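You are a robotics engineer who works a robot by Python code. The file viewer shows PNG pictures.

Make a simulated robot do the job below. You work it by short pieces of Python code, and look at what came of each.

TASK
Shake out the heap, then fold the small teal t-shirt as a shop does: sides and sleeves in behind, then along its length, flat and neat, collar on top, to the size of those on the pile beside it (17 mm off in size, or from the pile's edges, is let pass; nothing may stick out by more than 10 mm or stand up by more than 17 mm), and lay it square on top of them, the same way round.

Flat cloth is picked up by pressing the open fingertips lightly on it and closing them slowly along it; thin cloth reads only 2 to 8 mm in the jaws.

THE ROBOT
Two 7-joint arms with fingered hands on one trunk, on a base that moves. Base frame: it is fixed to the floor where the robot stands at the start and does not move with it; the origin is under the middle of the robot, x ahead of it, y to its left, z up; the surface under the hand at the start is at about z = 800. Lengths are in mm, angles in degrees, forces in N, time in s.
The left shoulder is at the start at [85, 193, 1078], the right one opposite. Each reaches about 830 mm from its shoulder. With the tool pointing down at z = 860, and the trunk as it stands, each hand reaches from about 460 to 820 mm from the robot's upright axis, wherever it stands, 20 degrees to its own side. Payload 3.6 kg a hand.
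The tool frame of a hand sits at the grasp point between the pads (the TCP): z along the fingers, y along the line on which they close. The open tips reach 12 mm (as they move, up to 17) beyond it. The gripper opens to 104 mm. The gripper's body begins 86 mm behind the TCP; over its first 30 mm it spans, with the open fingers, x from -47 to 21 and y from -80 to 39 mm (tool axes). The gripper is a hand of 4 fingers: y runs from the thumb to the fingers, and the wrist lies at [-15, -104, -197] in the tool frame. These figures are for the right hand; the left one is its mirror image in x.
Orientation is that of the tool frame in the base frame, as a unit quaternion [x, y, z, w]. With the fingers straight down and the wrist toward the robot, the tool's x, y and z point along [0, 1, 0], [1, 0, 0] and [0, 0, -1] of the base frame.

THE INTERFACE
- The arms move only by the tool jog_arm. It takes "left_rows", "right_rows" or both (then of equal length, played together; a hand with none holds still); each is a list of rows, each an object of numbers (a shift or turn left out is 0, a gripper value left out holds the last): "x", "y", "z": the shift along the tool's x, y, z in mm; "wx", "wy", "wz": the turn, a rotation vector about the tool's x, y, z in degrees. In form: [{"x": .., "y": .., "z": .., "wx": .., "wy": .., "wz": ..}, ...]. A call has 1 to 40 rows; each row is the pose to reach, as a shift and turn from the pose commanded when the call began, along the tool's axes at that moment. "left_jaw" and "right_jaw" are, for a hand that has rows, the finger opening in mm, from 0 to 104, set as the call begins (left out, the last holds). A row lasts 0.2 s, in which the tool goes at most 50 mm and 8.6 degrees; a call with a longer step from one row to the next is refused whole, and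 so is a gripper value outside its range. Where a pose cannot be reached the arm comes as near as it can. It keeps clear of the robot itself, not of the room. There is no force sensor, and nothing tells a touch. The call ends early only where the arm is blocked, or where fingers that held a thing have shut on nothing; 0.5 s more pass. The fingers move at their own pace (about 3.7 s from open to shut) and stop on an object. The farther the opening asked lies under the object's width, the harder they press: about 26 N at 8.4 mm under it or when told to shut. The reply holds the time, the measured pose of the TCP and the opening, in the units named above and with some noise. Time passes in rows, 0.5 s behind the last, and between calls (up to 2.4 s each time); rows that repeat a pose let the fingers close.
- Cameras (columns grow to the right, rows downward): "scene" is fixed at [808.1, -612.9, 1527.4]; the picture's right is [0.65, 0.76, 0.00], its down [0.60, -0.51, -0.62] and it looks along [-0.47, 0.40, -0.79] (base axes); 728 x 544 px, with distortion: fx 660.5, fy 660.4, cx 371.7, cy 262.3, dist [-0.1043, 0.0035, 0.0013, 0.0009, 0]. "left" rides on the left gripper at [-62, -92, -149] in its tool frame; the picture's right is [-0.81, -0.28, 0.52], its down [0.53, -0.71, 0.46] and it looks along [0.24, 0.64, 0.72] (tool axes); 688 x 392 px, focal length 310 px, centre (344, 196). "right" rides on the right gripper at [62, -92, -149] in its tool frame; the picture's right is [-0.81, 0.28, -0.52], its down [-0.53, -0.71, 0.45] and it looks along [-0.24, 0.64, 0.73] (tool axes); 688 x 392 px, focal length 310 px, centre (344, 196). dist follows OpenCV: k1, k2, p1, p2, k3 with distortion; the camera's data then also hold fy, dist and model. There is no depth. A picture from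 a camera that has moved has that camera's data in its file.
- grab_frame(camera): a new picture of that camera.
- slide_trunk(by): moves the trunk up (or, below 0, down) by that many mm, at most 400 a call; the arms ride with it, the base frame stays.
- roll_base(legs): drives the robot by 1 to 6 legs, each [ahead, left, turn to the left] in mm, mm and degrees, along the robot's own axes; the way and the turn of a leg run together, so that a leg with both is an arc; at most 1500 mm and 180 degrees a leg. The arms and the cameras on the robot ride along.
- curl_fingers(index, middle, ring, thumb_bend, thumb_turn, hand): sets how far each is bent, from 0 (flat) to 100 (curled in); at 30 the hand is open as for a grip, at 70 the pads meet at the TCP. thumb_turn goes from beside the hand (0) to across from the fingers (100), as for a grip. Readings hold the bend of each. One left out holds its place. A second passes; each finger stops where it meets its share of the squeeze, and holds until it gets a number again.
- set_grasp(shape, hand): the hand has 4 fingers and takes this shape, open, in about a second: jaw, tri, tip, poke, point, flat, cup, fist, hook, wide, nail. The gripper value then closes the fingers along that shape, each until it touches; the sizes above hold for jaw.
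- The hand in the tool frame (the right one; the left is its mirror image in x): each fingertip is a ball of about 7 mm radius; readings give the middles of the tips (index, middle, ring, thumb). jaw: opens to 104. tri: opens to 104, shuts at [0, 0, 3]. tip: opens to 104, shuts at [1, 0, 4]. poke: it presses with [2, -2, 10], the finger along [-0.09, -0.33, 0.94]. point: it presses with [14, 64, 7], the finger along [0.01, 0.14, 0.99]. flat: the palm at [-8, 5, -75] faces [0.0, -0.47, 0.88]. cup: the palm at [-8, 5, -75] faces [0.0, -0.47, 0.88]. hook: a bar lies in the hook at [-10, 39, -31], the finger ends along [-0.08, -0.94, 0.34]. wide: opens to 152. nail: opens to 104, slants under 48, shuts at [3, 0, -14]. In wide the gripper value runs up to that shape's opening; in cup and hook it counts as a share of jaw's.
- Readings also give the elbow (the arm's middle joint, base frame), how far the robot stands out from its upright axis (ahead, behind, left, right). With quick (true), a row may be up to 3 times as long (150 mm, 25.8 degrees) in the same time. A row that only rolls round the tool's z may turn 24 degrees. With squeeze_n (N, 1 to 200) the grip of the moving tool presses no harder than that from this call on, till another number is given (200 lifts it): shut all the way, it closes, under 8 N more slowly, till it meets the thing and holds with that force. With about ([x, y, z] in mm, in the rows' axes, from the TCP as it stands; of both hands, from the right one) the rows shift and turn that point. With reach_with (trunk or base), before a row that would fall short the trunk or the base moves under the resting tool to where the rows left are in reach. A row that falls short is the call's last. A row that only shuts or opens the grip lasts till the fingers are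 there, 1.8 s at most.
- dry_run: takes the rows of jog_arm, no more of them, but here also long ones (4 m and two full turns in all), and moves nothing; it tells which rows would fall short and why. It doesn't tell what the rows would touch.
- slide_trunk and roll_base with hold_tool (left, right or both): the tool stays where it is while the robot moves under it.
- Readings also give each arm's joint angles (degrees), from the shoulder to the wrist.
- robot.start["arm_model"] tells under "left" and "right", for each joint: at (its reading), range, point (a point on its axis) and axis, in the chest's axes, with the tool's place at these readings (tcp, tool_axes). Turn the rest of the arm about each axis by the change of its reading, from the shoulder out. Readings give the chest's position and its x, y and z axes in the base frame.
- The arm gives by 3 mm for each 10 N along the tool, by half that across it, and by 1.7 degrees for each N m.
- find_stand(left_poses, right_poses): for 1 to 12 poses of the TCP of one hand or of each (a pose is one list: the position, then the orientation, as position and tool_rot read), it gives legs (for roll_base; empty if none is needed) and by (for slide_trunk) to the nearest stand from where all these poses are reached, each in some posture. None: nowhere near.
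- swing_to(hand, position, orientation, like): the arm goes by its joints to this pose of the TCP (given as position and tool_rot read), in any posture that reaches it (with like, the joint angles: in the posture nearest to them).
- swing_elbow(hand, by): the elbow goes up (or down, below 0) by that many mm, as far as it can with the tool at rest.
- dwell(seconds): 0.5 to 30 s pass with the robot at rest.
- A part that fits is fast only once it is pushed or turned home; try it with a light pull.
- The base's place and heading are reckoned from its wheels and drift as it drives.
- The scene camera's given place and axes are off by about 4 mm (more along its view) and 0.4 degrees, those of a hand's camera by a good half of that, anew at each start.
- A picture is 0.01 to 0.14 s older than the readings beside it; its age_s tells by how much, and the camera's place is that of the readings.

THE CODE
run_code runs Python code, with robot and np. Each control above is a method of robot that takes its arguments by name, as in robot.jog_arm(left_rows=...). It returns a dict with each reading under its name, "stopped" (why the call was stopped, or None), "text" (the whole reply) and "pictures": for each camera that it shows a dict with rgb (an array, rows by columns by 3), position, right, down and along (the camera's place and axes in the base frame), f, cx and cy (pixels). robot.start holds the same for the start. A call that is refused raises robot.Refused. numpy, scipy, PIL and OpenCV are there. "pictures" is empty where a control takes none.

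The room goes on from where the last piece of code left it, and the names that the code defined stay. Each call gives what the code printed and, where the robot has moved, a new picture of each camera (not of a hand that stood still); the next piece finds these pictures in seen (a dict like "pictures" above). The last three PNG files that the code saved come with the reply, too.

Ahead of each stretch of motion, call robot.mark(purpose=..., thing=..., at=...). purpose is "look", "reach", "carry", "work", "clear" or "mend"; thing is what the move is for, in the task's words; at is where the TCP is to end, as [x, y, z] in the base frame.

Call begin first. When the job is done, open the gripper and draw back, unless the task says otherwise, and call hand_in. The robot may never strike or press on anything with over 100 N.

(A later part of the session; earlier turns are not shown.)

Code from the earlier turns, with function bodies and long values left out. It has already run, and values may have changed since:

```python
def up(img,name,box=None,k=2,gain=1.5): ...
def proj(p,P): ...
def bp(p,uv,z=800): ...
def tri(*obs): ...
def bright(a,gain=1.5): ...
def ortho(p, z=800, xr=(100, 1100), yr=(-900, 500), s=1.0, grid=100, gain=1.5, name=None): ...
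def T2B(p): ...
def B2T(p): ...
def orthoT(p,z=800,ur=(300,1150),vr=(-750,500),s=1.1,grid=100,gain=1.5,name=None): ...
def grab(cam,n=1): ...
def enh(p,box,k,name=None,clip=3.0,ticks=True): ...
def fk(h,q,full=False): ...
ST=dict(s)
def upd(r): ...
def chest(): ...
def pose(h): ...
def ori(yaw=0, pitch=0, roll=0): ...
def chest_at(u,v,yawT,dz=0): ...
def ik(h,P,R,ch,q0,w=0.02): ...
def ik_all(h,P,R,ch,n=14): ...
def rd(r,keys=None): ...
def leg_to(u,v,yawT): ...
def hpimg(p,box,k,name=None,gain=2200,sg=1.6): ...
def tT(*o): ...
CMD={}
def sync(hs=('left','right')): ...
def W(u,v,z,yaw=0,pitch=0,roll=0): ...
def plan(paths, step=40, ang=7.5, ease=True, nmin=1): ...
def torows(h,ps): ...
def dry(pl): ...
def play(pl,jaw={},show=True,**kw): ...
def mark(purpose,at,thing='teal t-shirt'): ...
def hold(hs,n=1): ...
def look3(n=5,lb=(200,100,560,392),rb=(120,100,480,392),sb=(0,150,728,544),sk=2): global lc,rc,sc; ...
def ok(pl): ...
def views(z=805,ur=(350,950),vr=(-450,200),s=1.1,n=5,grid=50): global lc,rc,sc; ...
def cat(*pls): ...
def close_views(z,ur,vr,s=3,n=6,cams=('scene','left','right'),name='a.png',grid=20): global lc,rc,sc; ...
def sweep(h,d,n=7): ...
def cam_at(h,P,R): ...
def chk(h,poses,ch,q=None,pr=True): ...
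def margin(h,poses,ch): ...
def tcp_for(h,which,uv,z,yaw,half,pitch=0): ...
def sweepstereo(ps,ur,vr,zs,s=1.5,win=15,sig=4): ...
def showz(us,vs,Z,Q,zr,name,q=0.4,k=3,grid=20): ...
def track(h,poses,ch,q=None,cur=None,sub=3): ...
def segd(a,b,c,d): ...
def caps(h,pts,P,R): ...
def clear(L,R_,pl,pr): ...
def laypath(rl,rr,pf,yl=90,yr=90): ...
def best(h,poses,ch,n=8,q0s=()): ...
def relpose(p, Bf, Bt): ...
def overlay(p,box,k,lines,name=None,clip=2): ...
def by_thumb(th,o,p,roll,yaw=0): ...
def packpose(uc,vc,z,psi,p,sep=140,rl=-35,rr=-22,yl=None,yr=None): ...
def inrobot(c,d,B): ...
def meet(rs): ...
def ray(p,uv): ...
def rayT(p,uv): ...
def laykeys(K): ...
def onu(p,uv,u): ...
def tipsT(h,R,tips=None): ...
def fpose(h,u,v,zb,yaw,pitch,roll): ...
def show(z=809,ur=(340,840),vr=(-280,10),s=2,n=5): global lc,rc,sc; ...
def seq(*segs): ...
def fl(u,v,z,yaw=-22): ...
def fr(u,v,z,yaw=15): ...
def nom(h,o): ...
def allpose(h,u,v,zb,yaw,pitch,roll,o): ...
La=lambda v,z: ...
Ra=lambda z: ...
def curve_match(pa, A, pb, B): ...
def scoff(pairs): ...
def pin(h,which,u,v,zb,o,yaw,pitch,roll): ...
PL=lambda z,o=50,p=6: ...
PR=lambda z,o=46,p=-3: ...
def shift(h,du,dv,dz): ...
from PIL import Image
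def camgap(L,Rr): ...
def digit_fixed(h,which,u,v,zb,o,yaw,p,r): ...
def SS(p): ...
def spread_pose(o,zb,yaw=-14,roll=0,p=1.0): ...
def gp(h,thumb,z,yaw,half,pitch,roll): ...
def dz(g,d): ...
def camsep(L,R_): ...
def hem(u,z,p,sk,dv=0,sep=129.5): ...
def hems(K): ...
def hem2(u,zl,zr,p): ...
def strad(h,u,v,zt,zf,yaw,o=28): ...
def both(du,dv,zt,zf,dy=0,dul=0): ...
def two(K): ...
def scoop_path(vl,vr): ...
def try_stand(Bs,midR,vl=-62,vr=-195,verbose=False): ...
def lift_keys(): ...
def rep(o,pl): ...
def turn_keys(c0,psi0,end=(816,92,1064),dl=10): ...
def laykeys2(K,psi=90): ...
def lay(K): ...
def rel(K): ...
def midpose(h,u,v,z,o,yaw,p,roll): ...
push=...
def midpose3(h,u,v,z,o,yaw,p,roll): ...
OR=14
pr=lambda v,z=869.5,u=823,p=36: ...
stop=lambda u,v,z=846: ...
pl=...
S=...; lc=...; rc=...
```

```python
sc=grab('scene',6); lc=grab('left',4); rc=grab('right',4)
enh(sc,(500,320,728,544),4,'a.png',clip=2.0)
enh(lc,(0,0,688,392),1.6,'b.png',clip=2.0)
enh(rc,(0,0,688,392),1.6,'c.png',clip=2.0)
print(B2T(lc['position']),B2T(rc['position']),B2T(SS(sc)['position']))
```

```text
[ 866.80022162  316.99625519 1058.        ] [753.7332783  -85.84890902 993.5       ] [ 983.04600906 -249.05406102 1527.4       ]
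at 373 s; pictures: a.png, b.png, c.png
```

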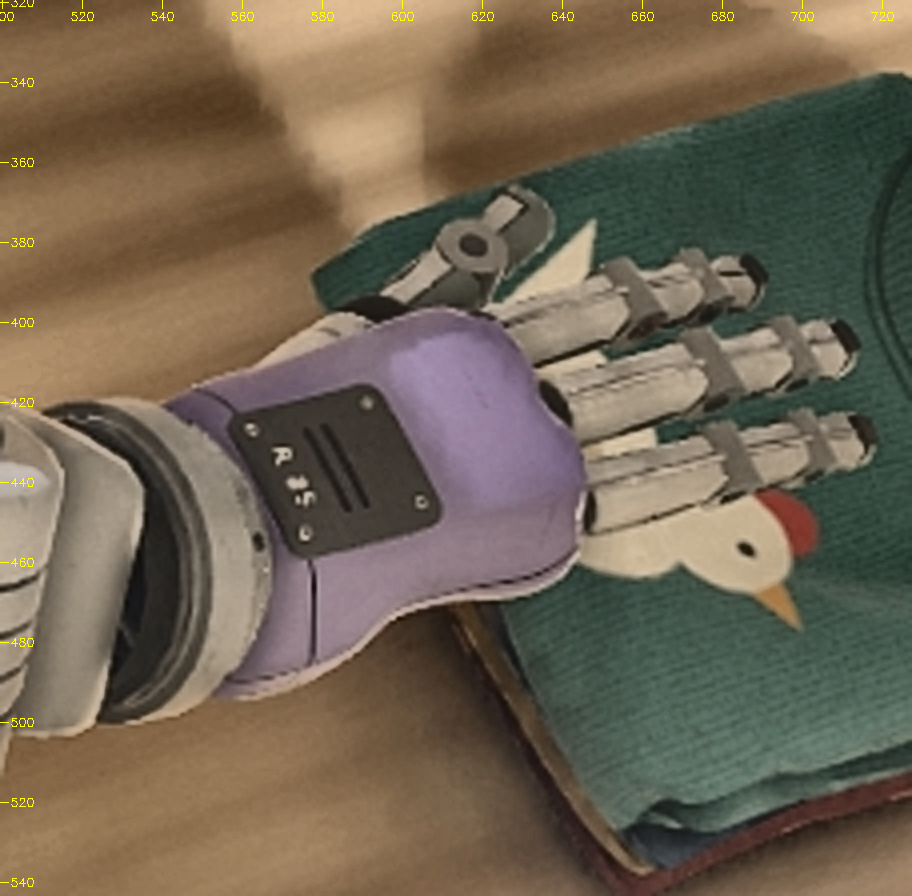

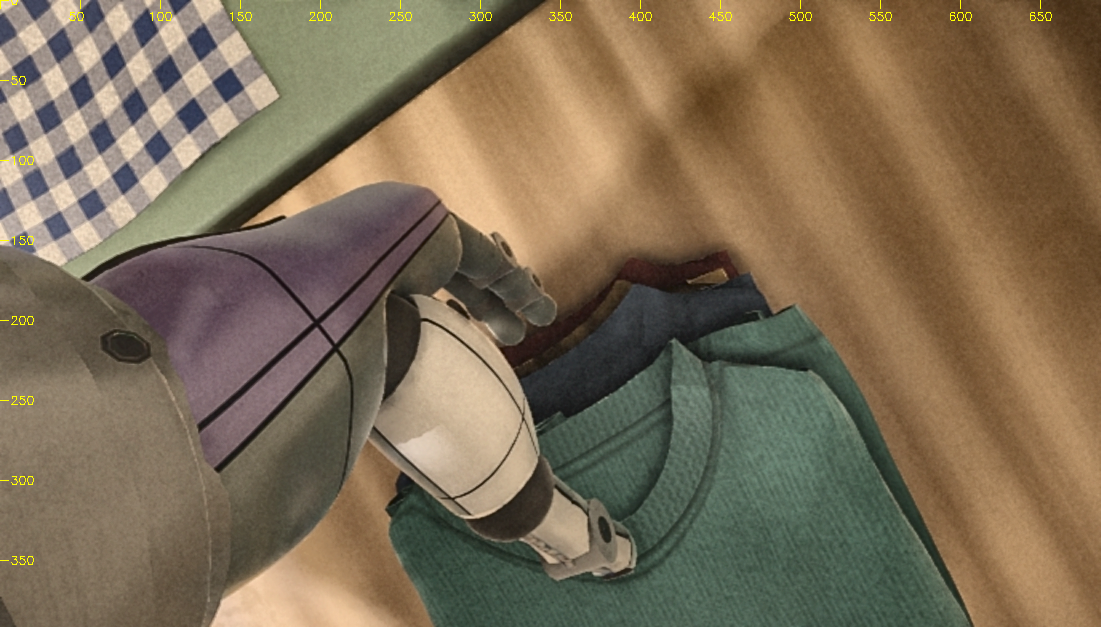

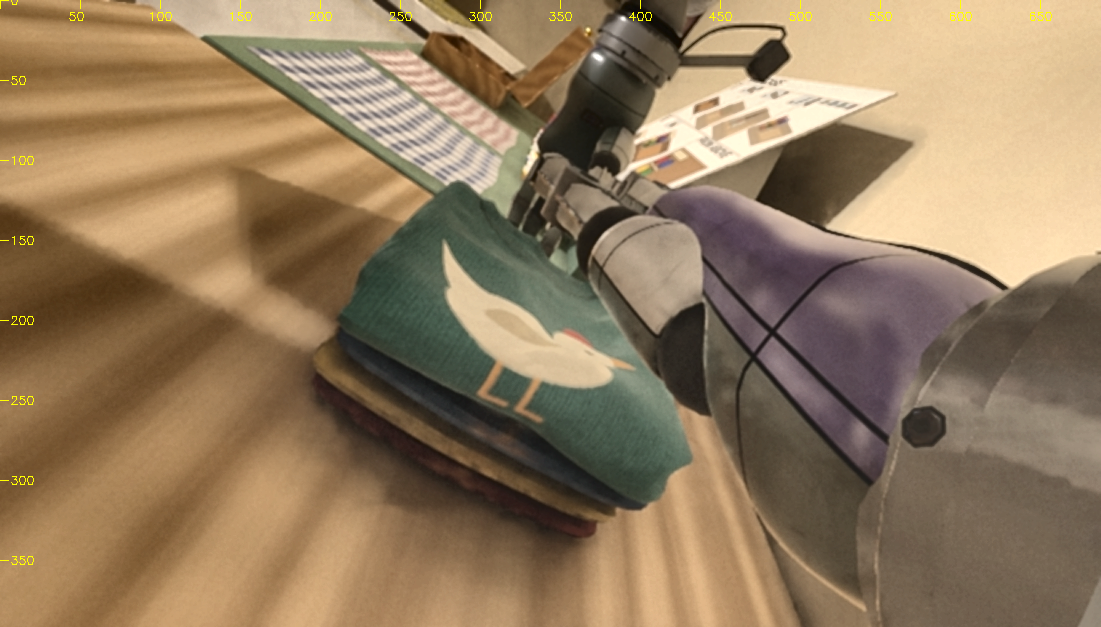

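```python
a=orthoT(lc,848,(690,950),(50,370),3,20,1.8,'a.png')
enh(lc,(280,130,560,330),4,'b.png',clip=3.0)
enh(rc,(180,100,460,350),4,'c.png',clip=3.0)
print(ST['left_fingertips'])
print(tipsT('left',CMD['left'][1],ST['left_fingertips'])+B2T(CMD['left'][0]))
```

```text
[[-5.5, 48.5, 4.4], [10.9, 50.6, 4.2], [29.0, 48.8, 0.0], [0.0, -50.5, 3.1]]
[[828.39468705 317.31559342 846.60391478]
 [812.07564956 318.1471553  844.07260676]
 [793.6419312  318.66026686 846.97514768]
 [821.51417095 244.33363874 913.38140192]]
at 373 s; pictures: a.png, b.png, c.png
```

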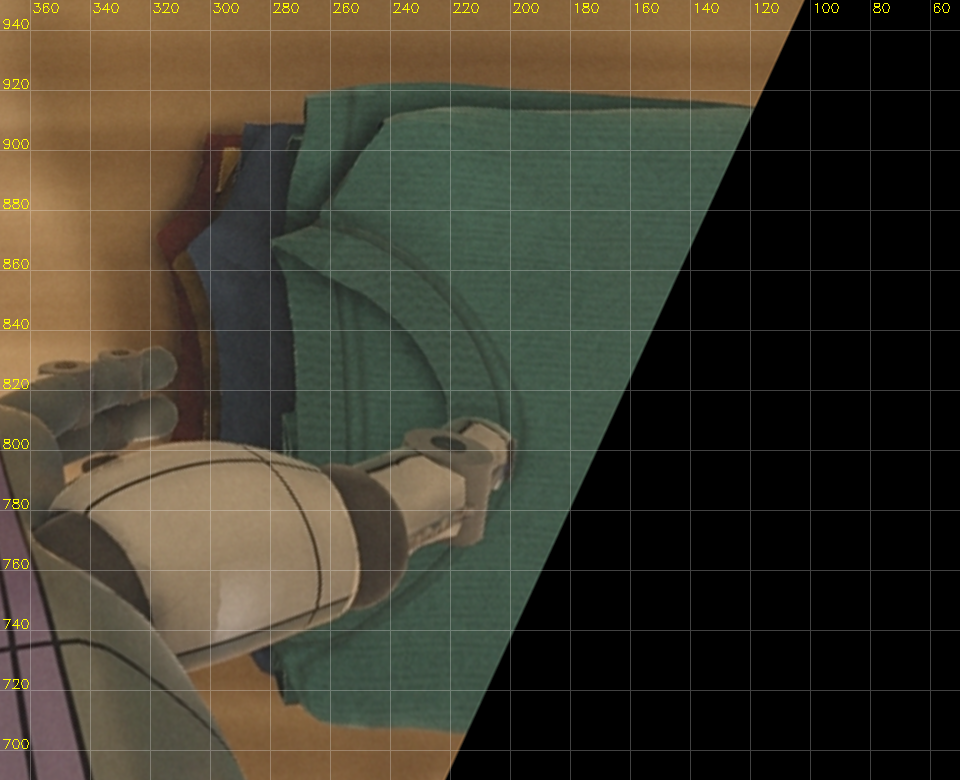

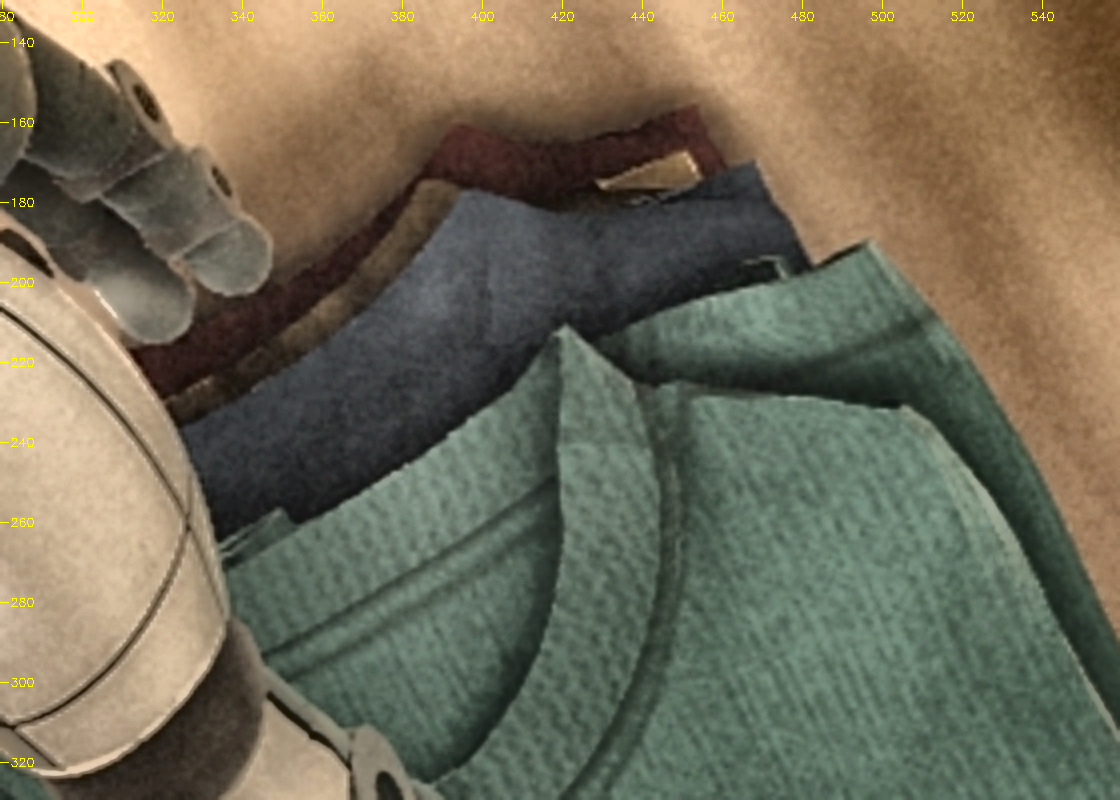

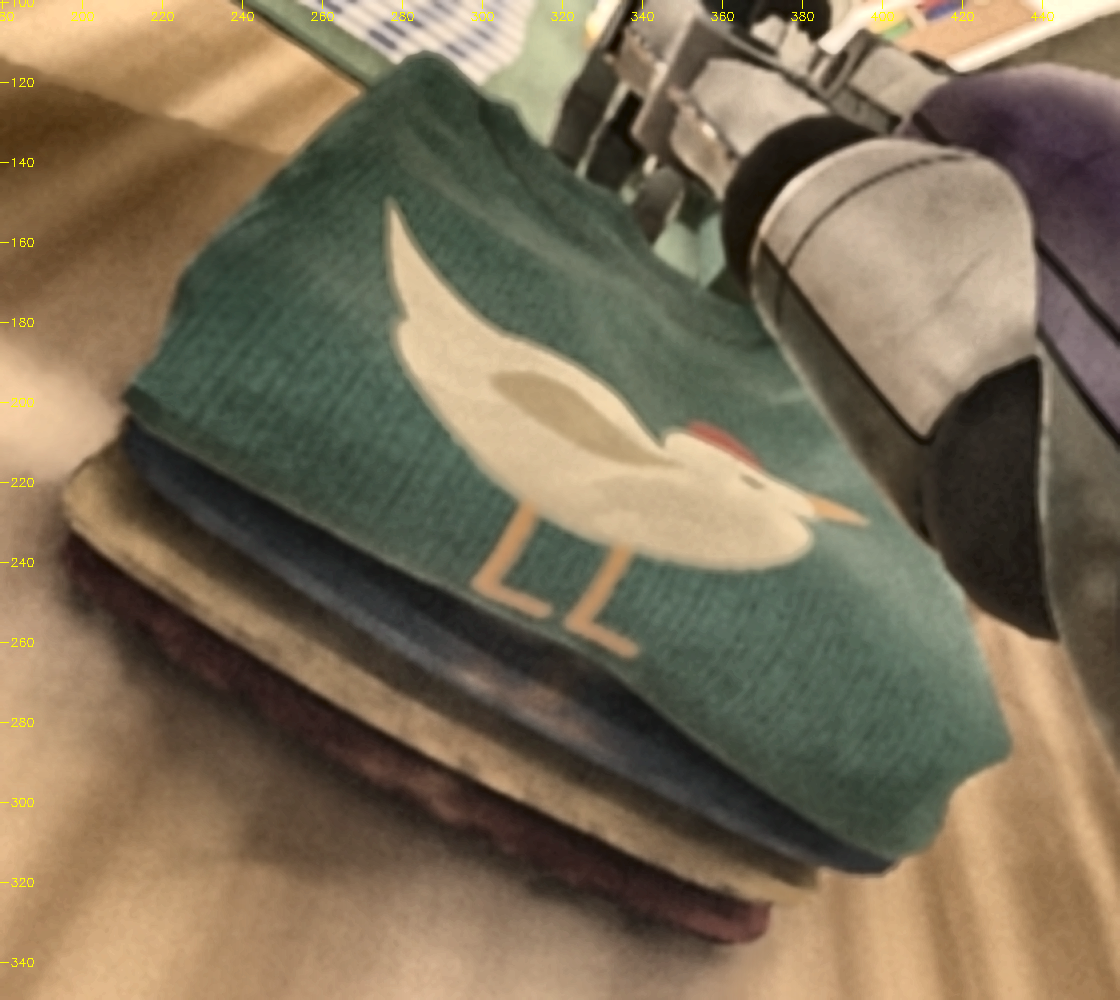

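```python
FT=np.array(ST['right_fingertips']); print(FT)
def flatpose(h,u,v,z,yaw,p,roll,tips=None):
    t=tipsT(h,ori(yaw,p,roll),FT if tips is None else tips); m=t[:3].mean(0)
    return W(u-m[0],v-m[1],z-m[2],yaw,p,roll)
for p in (16,20,24,28):
    P=flatpose('right',818,190,876,90,p,0)
    print(p,B2T(P[0]).round(1)); print((tipsT('right',P[1],FT)+B2T(P[0])).round(1), 'palm',(B2T(P[0]+P[1].apply([-8,5,-75]))).round(1))
print((tipsT('right',CMD['right'][1],FT)+B2T(CMD['right'][0])).round(1))
```

```text
[[ 11.1  92.2 -19.5]
 [-10.8 103.5 -17.7]
 [-31.5  95.5 -21.6]
 [ 45.3  54.5 -45.9]]
16 [807.6 102.1 830.4]
[[796.5 185.3 874.6]
 [818.4 196.7 875.9]
 [839.1 187.9 877.5]
 [762.3 141.8 889.5]] palm [815.6  86.2 903.9]
20 [807.6 105.5 824.4]
[[796.5 185.5 874.2]
 [818.4 196.7 876.4]
 [839.1 187.8 877.3]
 [762.3 141.  886.2]] palm [815.6  84.5 896.6]
24 [807.6 109.3 818.6]
[[796.5 185.6 873.9]
 [818.4 196.6 876.9]
 [839.1 187.8 877.2]
 [762.3 140.4 882.7]] palm [815.6  83.4 889.2]
28 [807.6 113.5 813.1]
[[796.5 185.7 873.6]
 [818.4 196.6 877.3]
 [839.1 187.7 877. ]
 [762.3 140.1 879.2]] palm [815.6  82.7 881.7]
[[803.9 136.3 950.3]
 [825.8 147.4 953.3]
 [846.5 138.5 953.6]
 [769.7  91.1 959.1]]
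at 373 s; pictures: none, as the robot has not moved
```

```python
fp=lambda u,v,z,p=22,yaw=90,roll=0: flatpose('right',u,v,z,yaw,p,roll)
pl=seq(({'right':[fp(818,180,910),fp(818,186,876)]},dict(step=25)),({'right':[fp(818,209,875.5)]},dict(step=6)))
print(camsep(CMD['left'],pl['right'][-1]),camgap(CMD['left'],pl['right'][-1]))
if ok(pl):
    mark('work',pl['right'][-1][0],'small teal t-shirt')
    play(pl)
    print(ST['right_fingertips'],ST['left_fingertips'])
    sc=grab('scene',6); lc=grab('left',4); rc=grab('right',4)
    orthoT(lc,848,(690,950),(50,370),3,20,1.8,'a.png')
    enh(rc,(130,60,460,392),3,'b.png',clip=3.0)
    enh(sc,(500,320,728,544),4,'c.png',clip=2.0)
```

```text
379 (array([ -61.,  267., -148.]), 222, array([  88., -252.,  161.]))
dry 10 rows: every row is in reach
t 375.2 stopped None
left T [820.6 283.8 882.3] ypr [ 89.  -41.7  -5.9] open 85.1 q [125. -11. -89.  33.  94. -87. 101.] elb [ 497.  347. 1088.]
right T [807.2 126.1 821.7] ypr [90.2 22.2  0. ] open 0.0 q [ 44.  62.  -9. 105. 104. -53. -48.] elb [ 631. -259.  935.]
base T [246.5  35.8] 36.0 chest [ 301.   76. 1091.] [0.8087, 0.1925, -0.5558]
NOTE ["right joints allow a turn about the tool's z of: [180.0, -150.0]"]
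[[11.4, 96.2, -24.0], [-10.4, 105.3, -20.0], [-32.7, 97.9, -23.8], [39.8, 55.5, -47.1]] [[-5.5, 48.5, 4.4], [11.5, 49.1, 4.2], [29.0, 48.8, 0.0], [0.0, -50.5, 3.1]]
at 375 s; pictures: scene, right, a.png, b.png, c.png
```

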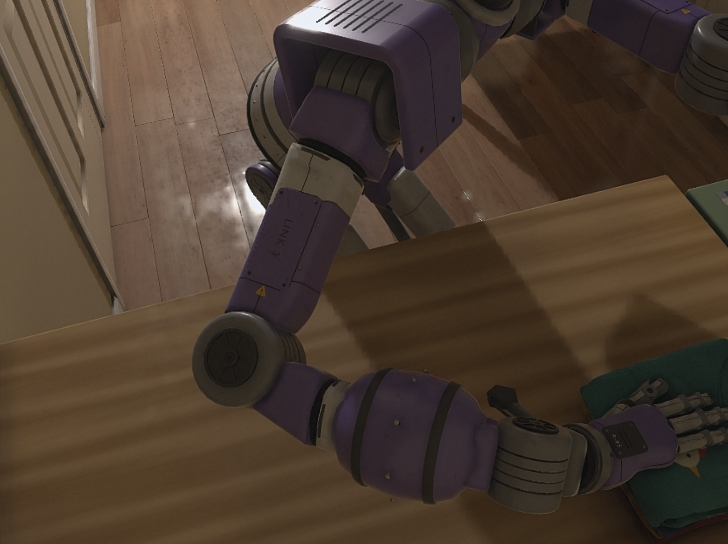

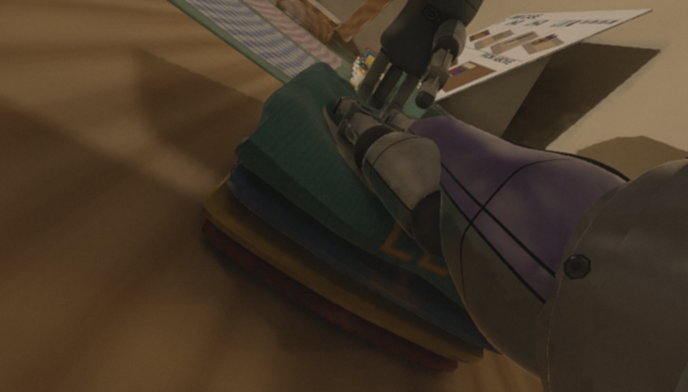

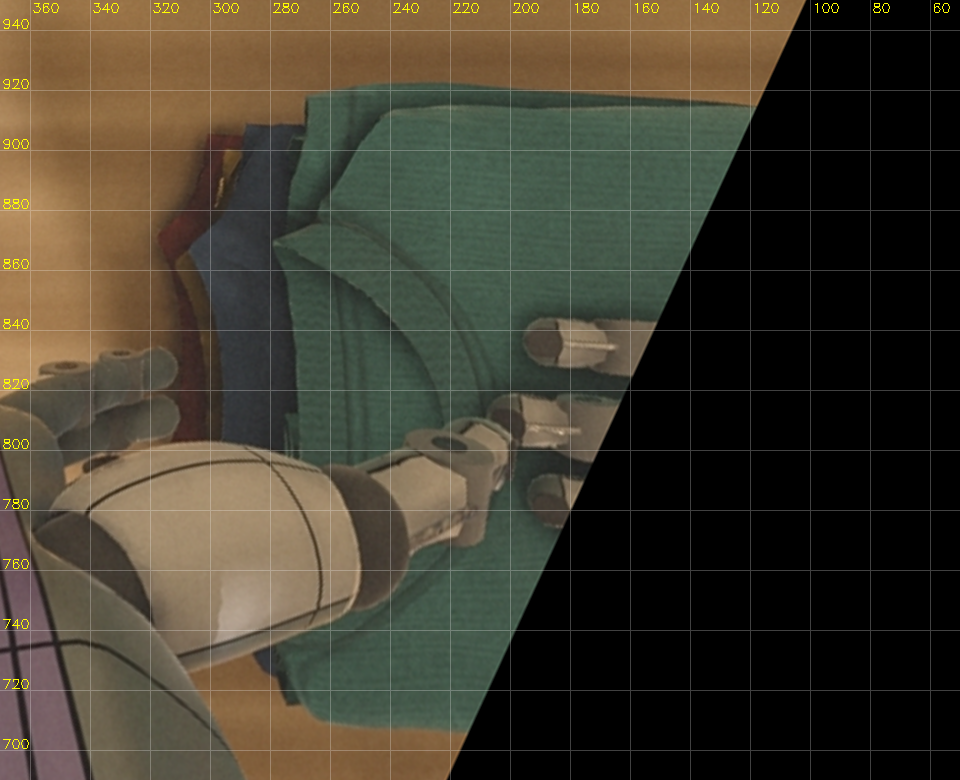

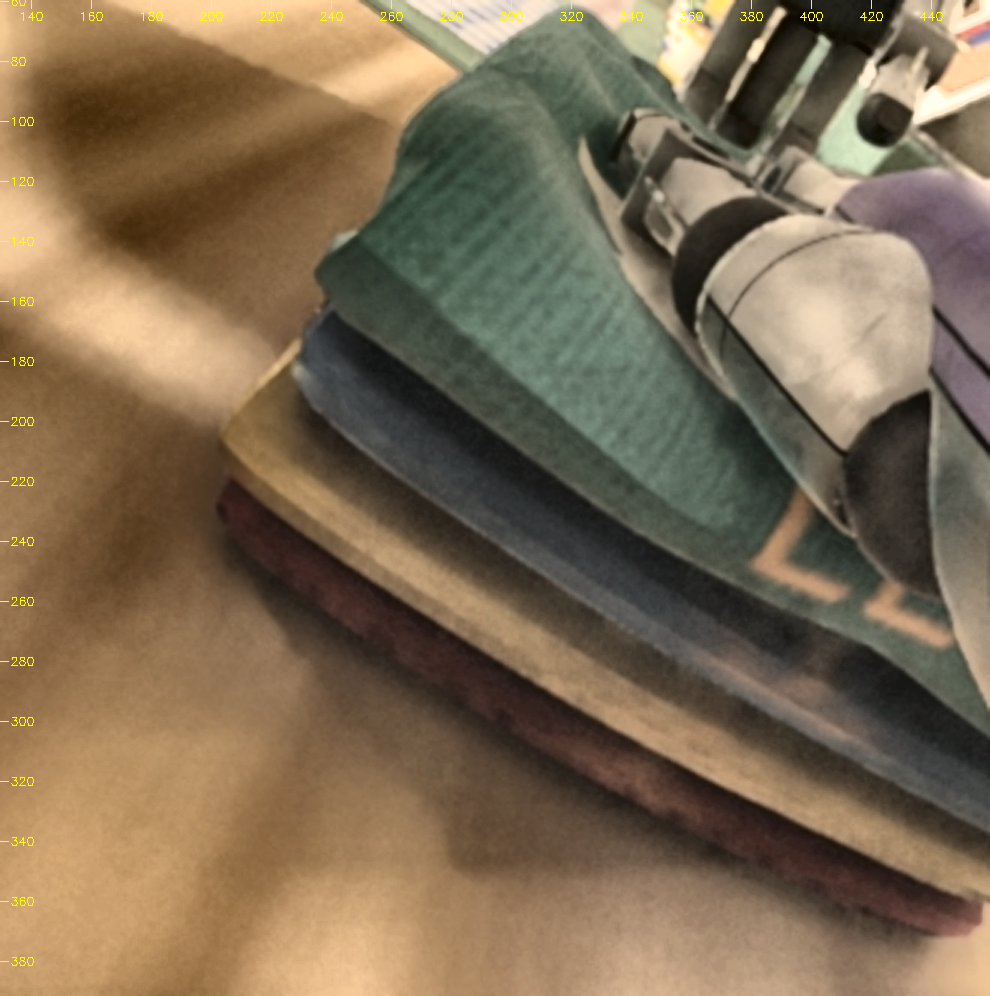

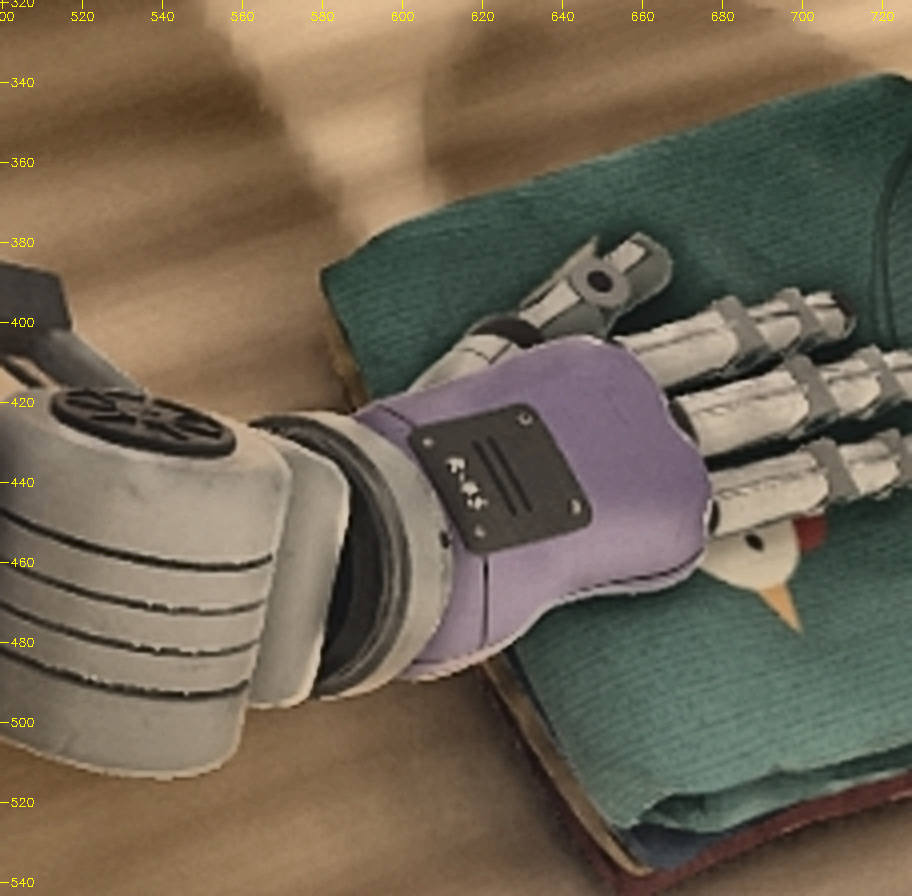

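```python
for o in (85,50,32,15,0): print(o,np.round(nom('left',o),1).tolist())
am=robot.start['arm_model']['left']
print([ (j.get('range') if isinstance(j,dict) else j) for j in (am['joints'] if 'joints' in am else am.values())])
for p in (-10,-20,-30,-40):
  for yaw,roll in ((89,-6),(80,-6)):
    pl=plan({'left':[midpose3('left',811,322,880,60,yaw,p,roll),midpose3('left',809,286,864,32,yaw,p,roll),midpose3('left',809,262,864,4,yaw,p,roll),midpose3('left',809,290,895,4,yaw,p,roll)]})
    print(p,yaw,end=' '); ok(pl)
```

```text
85 [[-6.0, 49.7, 3.5], [11.0, 49.7, 3.5], [27.5, 49.7, 0.2], [0.0, -50.0, 2.8]]
50 [[-6.0, 32.2, 4.2], [11.0, 32.2, 4.2], [27.5, 32.2, 0.2], [0.0, -32.5, 2.8]]
32 [[-6.0, 23.2, 4.2], [11.0, 23.2, 4.2], [27.5, 23.2, 0.2], [0.0, -23.5, 2.8]]
15 [[-6.0, 14.7, 4.2], [11.0, 14.7, 4.2], [27.5, 14.7, 0.2], [0.0, -15.0, 2.8]]
0 [[-6.0, 7.2, 4.2], [11.0, 7.2, 4.2], [27.5, 7.2, 0.2], [0.0, -7.5, 2.8]]
[[153.03, 9.86, -82.46, 97.37, 83.12, -97.06, 86.58], [[-66.0, 170.0], [-23.0, 147.0], [-147.0, 147.0], [2.0, 144.0], [-164.0, 164.0], [-115.0, 115.0], [-172.0, 172.0]], [[20.0, 124.6, 0.0], [20.0, 192.6, 0.0], [61.8, 208.6, 82.2], [158.2, 217.6, 280.1], [162.1, 127.6, 315.2], [143.1, -66.4, 334.1], [195.1, -66.4, 316.0]], [[0.0, -1.0, 0.0], [-0.8913, 0.0, 0.4535], [-0.4468, -0.1713, -0.8781], [0.8938, -0.1292, -0.4295], [0.0968, 0.9906, -0.0965], [-0.3277, -0.0598, -0.9429], [-0.9446, 0.0003, 0.3283]], [False, False, False, False, False, False, False], [339.7, -81.5, 228.4], [[0.0003, 1.0, -0.0002], [0.8306, -0.0001, 0.5568], [0.5568, -0.0003, -0.8306]]]
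-10 89 dry 8 rows: every row is in reach
-10 80 dry 8 rows: every row is in reach
-20 89 dry 7 rows: every row is in reach
-20 80 dry 7 rows: every row is in reach
-30 89 dry 5 rows: every row is in reach
-30 80 dry 6 rows: every row is in reach
-40 89 dry 5 rows: every row is in reach
-40 80 dry 5 rows: every row is in reach
at 375 s; pictures: scene
```

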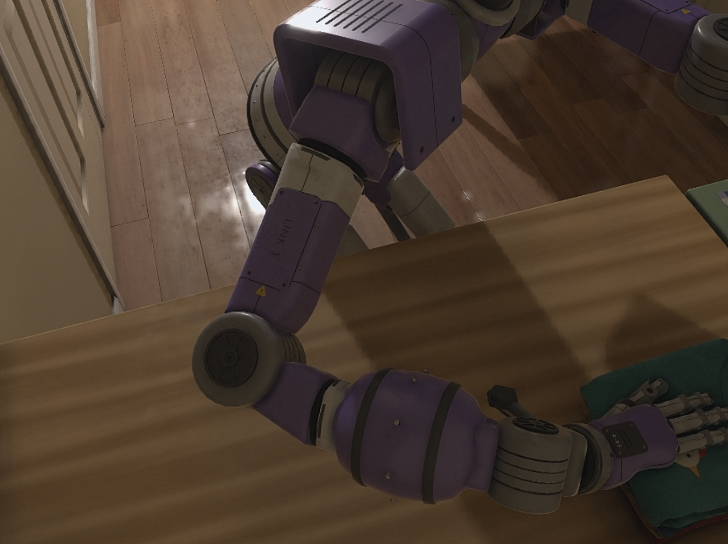

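```python
lcA=lc
lp=lambda u,v,z,o,p,yaw=89,roll=-6: midpose3('left',u,v,z,o,yaw,p,roll)
pl=plan({'left':[lp(811,324,862,76,-38),lp(810,316,882,58,-30),lp(809,290,873,34,-21)]},step=10,ang=3)
print(len(pl['left']),camsep(pl['left'][-1],CMD['right']))
if ok(pl):
    mark('reach',pl['left'][-1][0],'small teal t-shirt')
    play(pl,{'left':34})
    print((tipsT('left',CMD['left'][1])+B2T(pose('left')[0])).round(1))
    lc=grab('left',4); rc=grab('right',4)
    orthoT(lc,866,(690,950),(50,370),3,20,1.8,'a.png')
    enh(lc,(240,100,600,392),3,'b.png',clip=3.0)
```

```text
9 311
dry 9 rows: every row is in reach
t 377.5 stopped None
left T [818.3 268.5 886.3] ypr [ 89.  -20.9  -5.9] open 33.3 q [130. -16. -97.  42.  83. -90. 114.] elb [ 505.  321. 1107.]
right T [807.2 125.9 821.7] ypr [90.2 22.2  0. ] open 0.0 q [ 44.  62.  -9. 105. 104. -53. -48.] elb [ 632. -260.  935.]
base T [246.5  35.8] 36.0 chest [ 301.   76. 1091.] [0.8088, 0.1925, -0.5557]
NOTE ["left joints allow a turn about the tool's z of: [150.0, 0.0]"]
[[824.9 290.  873.5]
 [808.4 289.2 873.1]
 [791.4 290.8 874.3]
 [819.  243.6 892.2]]
at 377 s; pictures: scene, left, a.png, b.png
```

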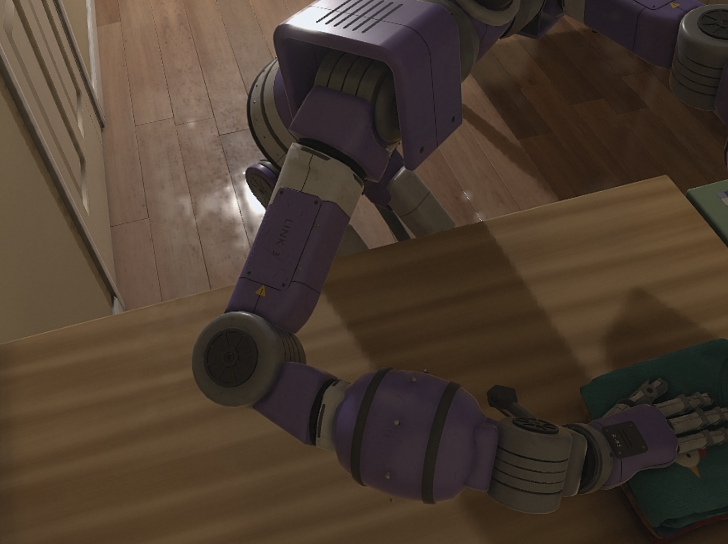

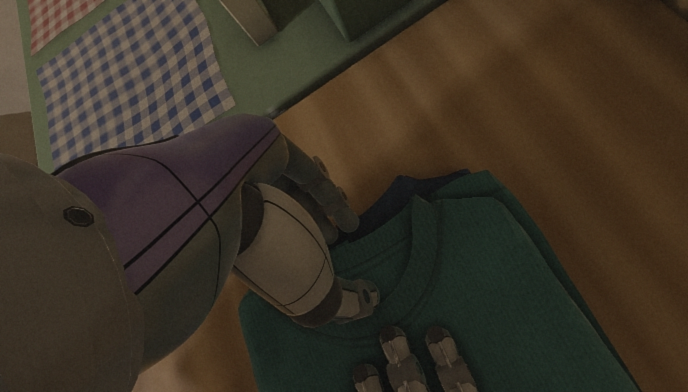

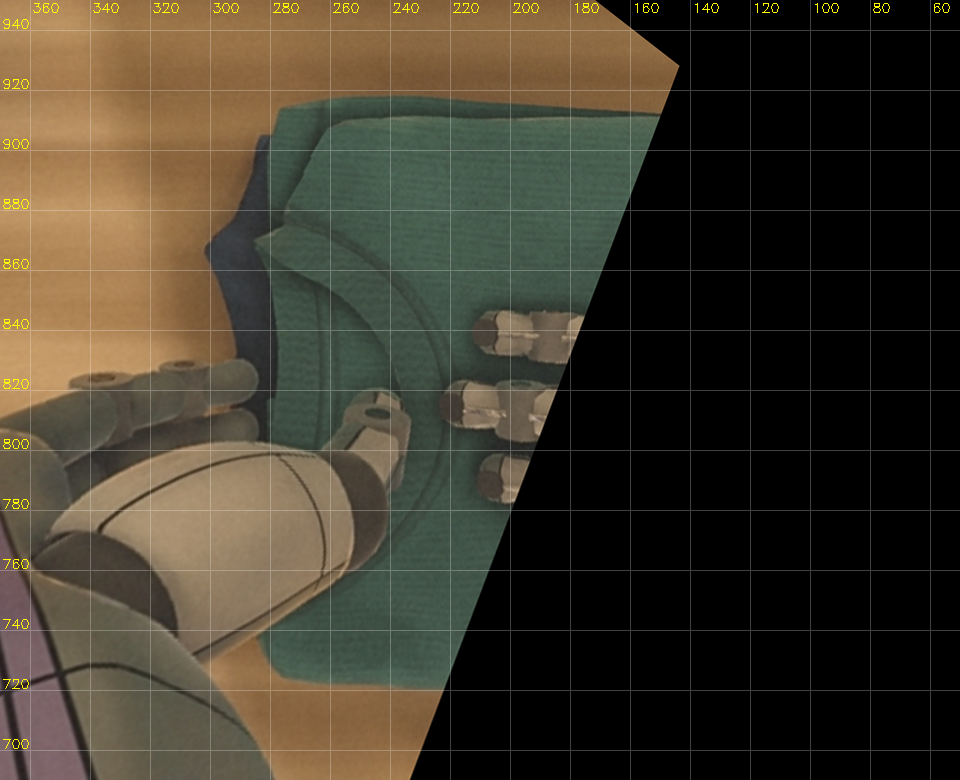

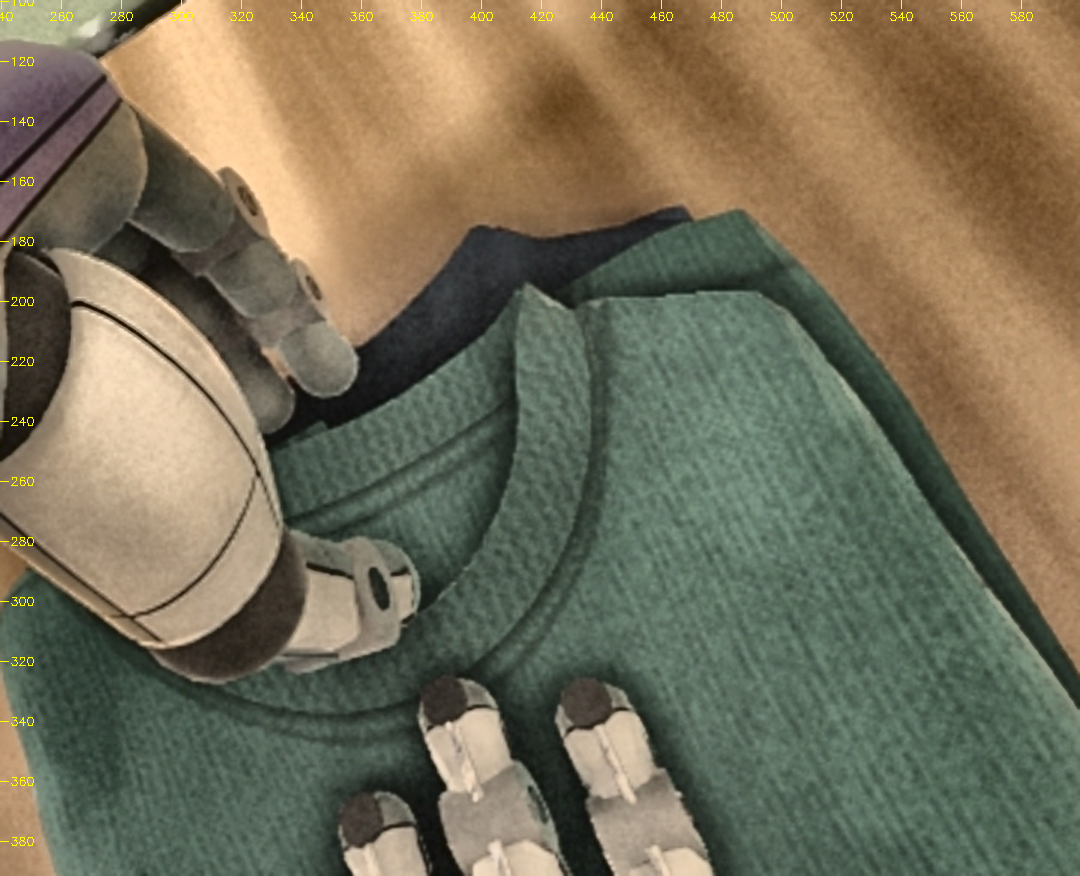

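```python
enh(lcA,(280,130,560,370),4,'a.png',clip=3.0)
enh(lc,(280,130,560,370),4,'b.png',clip=3.0)
print(B2T(lcA['position']),B2T(lc['position']))
for n,a,b in [('teal neck tip',(420,211),(415,194.5)),('blue neck tip',(394.5,177.5),(398,175)),('hem corner',(496.5,190),(487.5,169.5)),('blue corner',(468,170),(467.5,168.5)),('shoulder',(505,231),(492,196.5)),('hem notch',(349.5,257),(348,240.5)),('band/rim',(419,248),(411,231))]:
    print(n,tT((lcA,a),(lc,b)))
```

```text
[ 866.69148847  316.73514773 1058.2       ] [ 862.94906821  236.56480228 1062.7       ]
teal neck tip (array([869.4, 283.8, 870.7]), array([0.3, 0.3]))
blue neck tip (array([866.7, 307.7, 848.9]), array([0.6, 0.6]))
hem corner (array([911.3, 274.3, 876.2]), array([0.4, 0.4]))
blue corner (array([909.4, 287.7, 845.9]), array([0.1, 0.1]))
shoulder (array([900.9, 257.7, 892.8]), array([0.5, 0.5]))
hem notch (array([817.6, 279.5, 868.7]), array([0.5, 0.5]))
band/rim (array([857. , 264.9, 872.2]), array([0.6, 0.6]))
at 377 s; pictures: a.png, b.png
```

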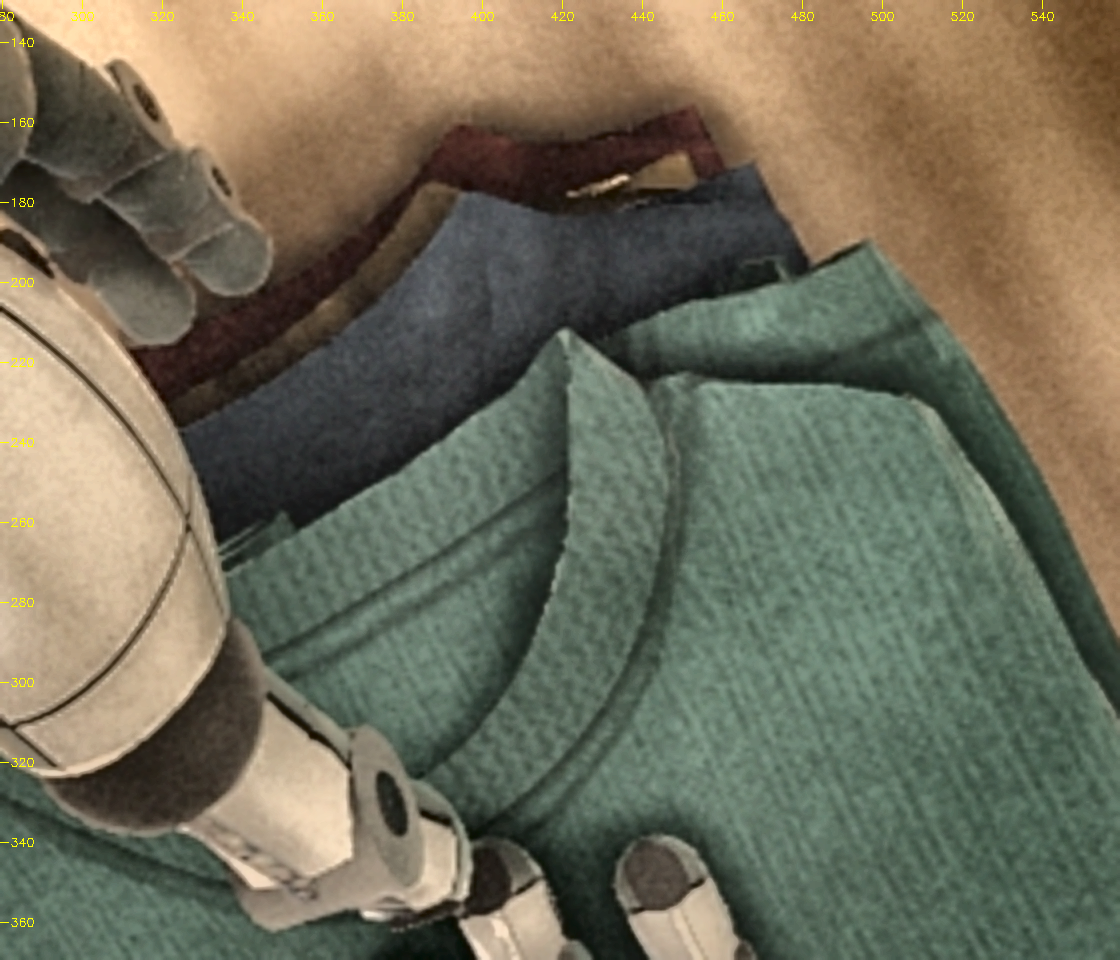

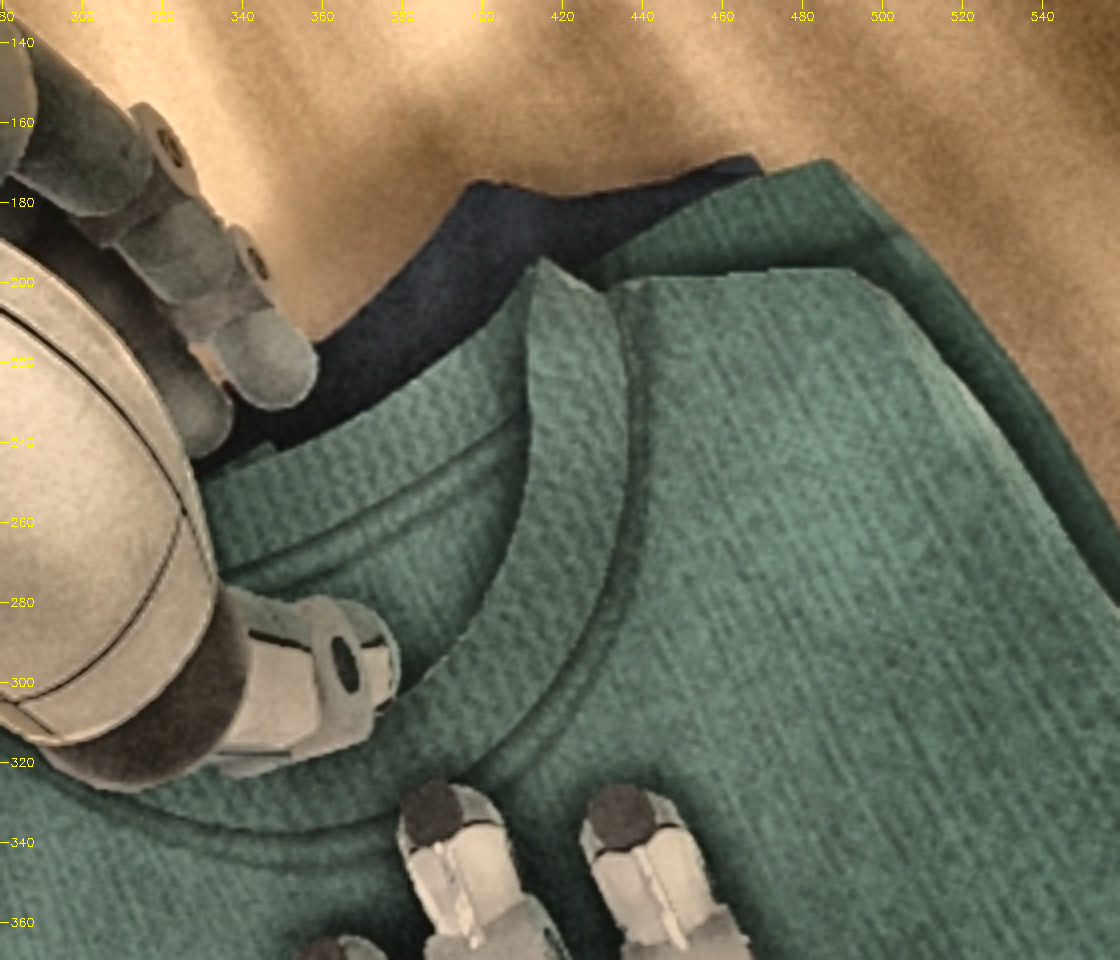

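```python
print(ST['left_fingertips'])
pl=plan({'left':[lp(809,289,866,33,-22),lp(809,281,865,33,-24)]},step=5,ang=3)
if ok(pl):
    mark('reach',pl['left'][-1][0],'small teal t-shirt')
    play(pl)
    print(ST['left_fingertips'])
    print((tipsT('left',pose('left')[1])+B2T(pose('left')[0])).round(1))
    lc=grab('left',4)
    enh(lc,(280,130,560,370),4,'b.png',clip=3.0)
    for n,uv in [('x',(0,0))]: pass
    orthoT(lc,870,(690,950),(150,370),3,20,1.8,'a.png')
```

```text
[[-5.7, 24.8, 4.8], [10.8, 23.9, 3.9], [27.5, 24.7, 0.5], [-0.7, -25.3, 3.5]]
dry 5 rows: every row is in reach
t 378.8 stopped None
left T [818.1 261.4 880.1] ypr [ 89.  -23.6  -5.8] open 33.9 q [129. -16. -96.  42.  84. -89. 114.] elb [ 504.  322. 1102.]
right T [807.1 125.9 821.5] ypr [90.2 22.1 -0. ] open 0.0 q [ 44.  62.  -9. 105. 104. -53. -48.] elb [ 632. -260.  935.]
base T [246.5  35.8] 36.0 chest [ 301.   76. 1091.] [0.8088, 0.1925, -0.5556]
NOTE ["left joints allow a turn about the tool's z of: [150.0, 0.0]"]
[[-5.7, 24.8, 4.8], [10.8, 23.9, 3.9], [27.5, 24.7, 0.5], [-0.7, -25.3, 3.5]]
[[824.6 282.3 866.3]
 [808.1 281.4 866. ]
 [791.2 283.2 867.2]
 [818.7 236.8 887.1]]
at 379 s; pictures: scene, left, b.png, a.png
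```

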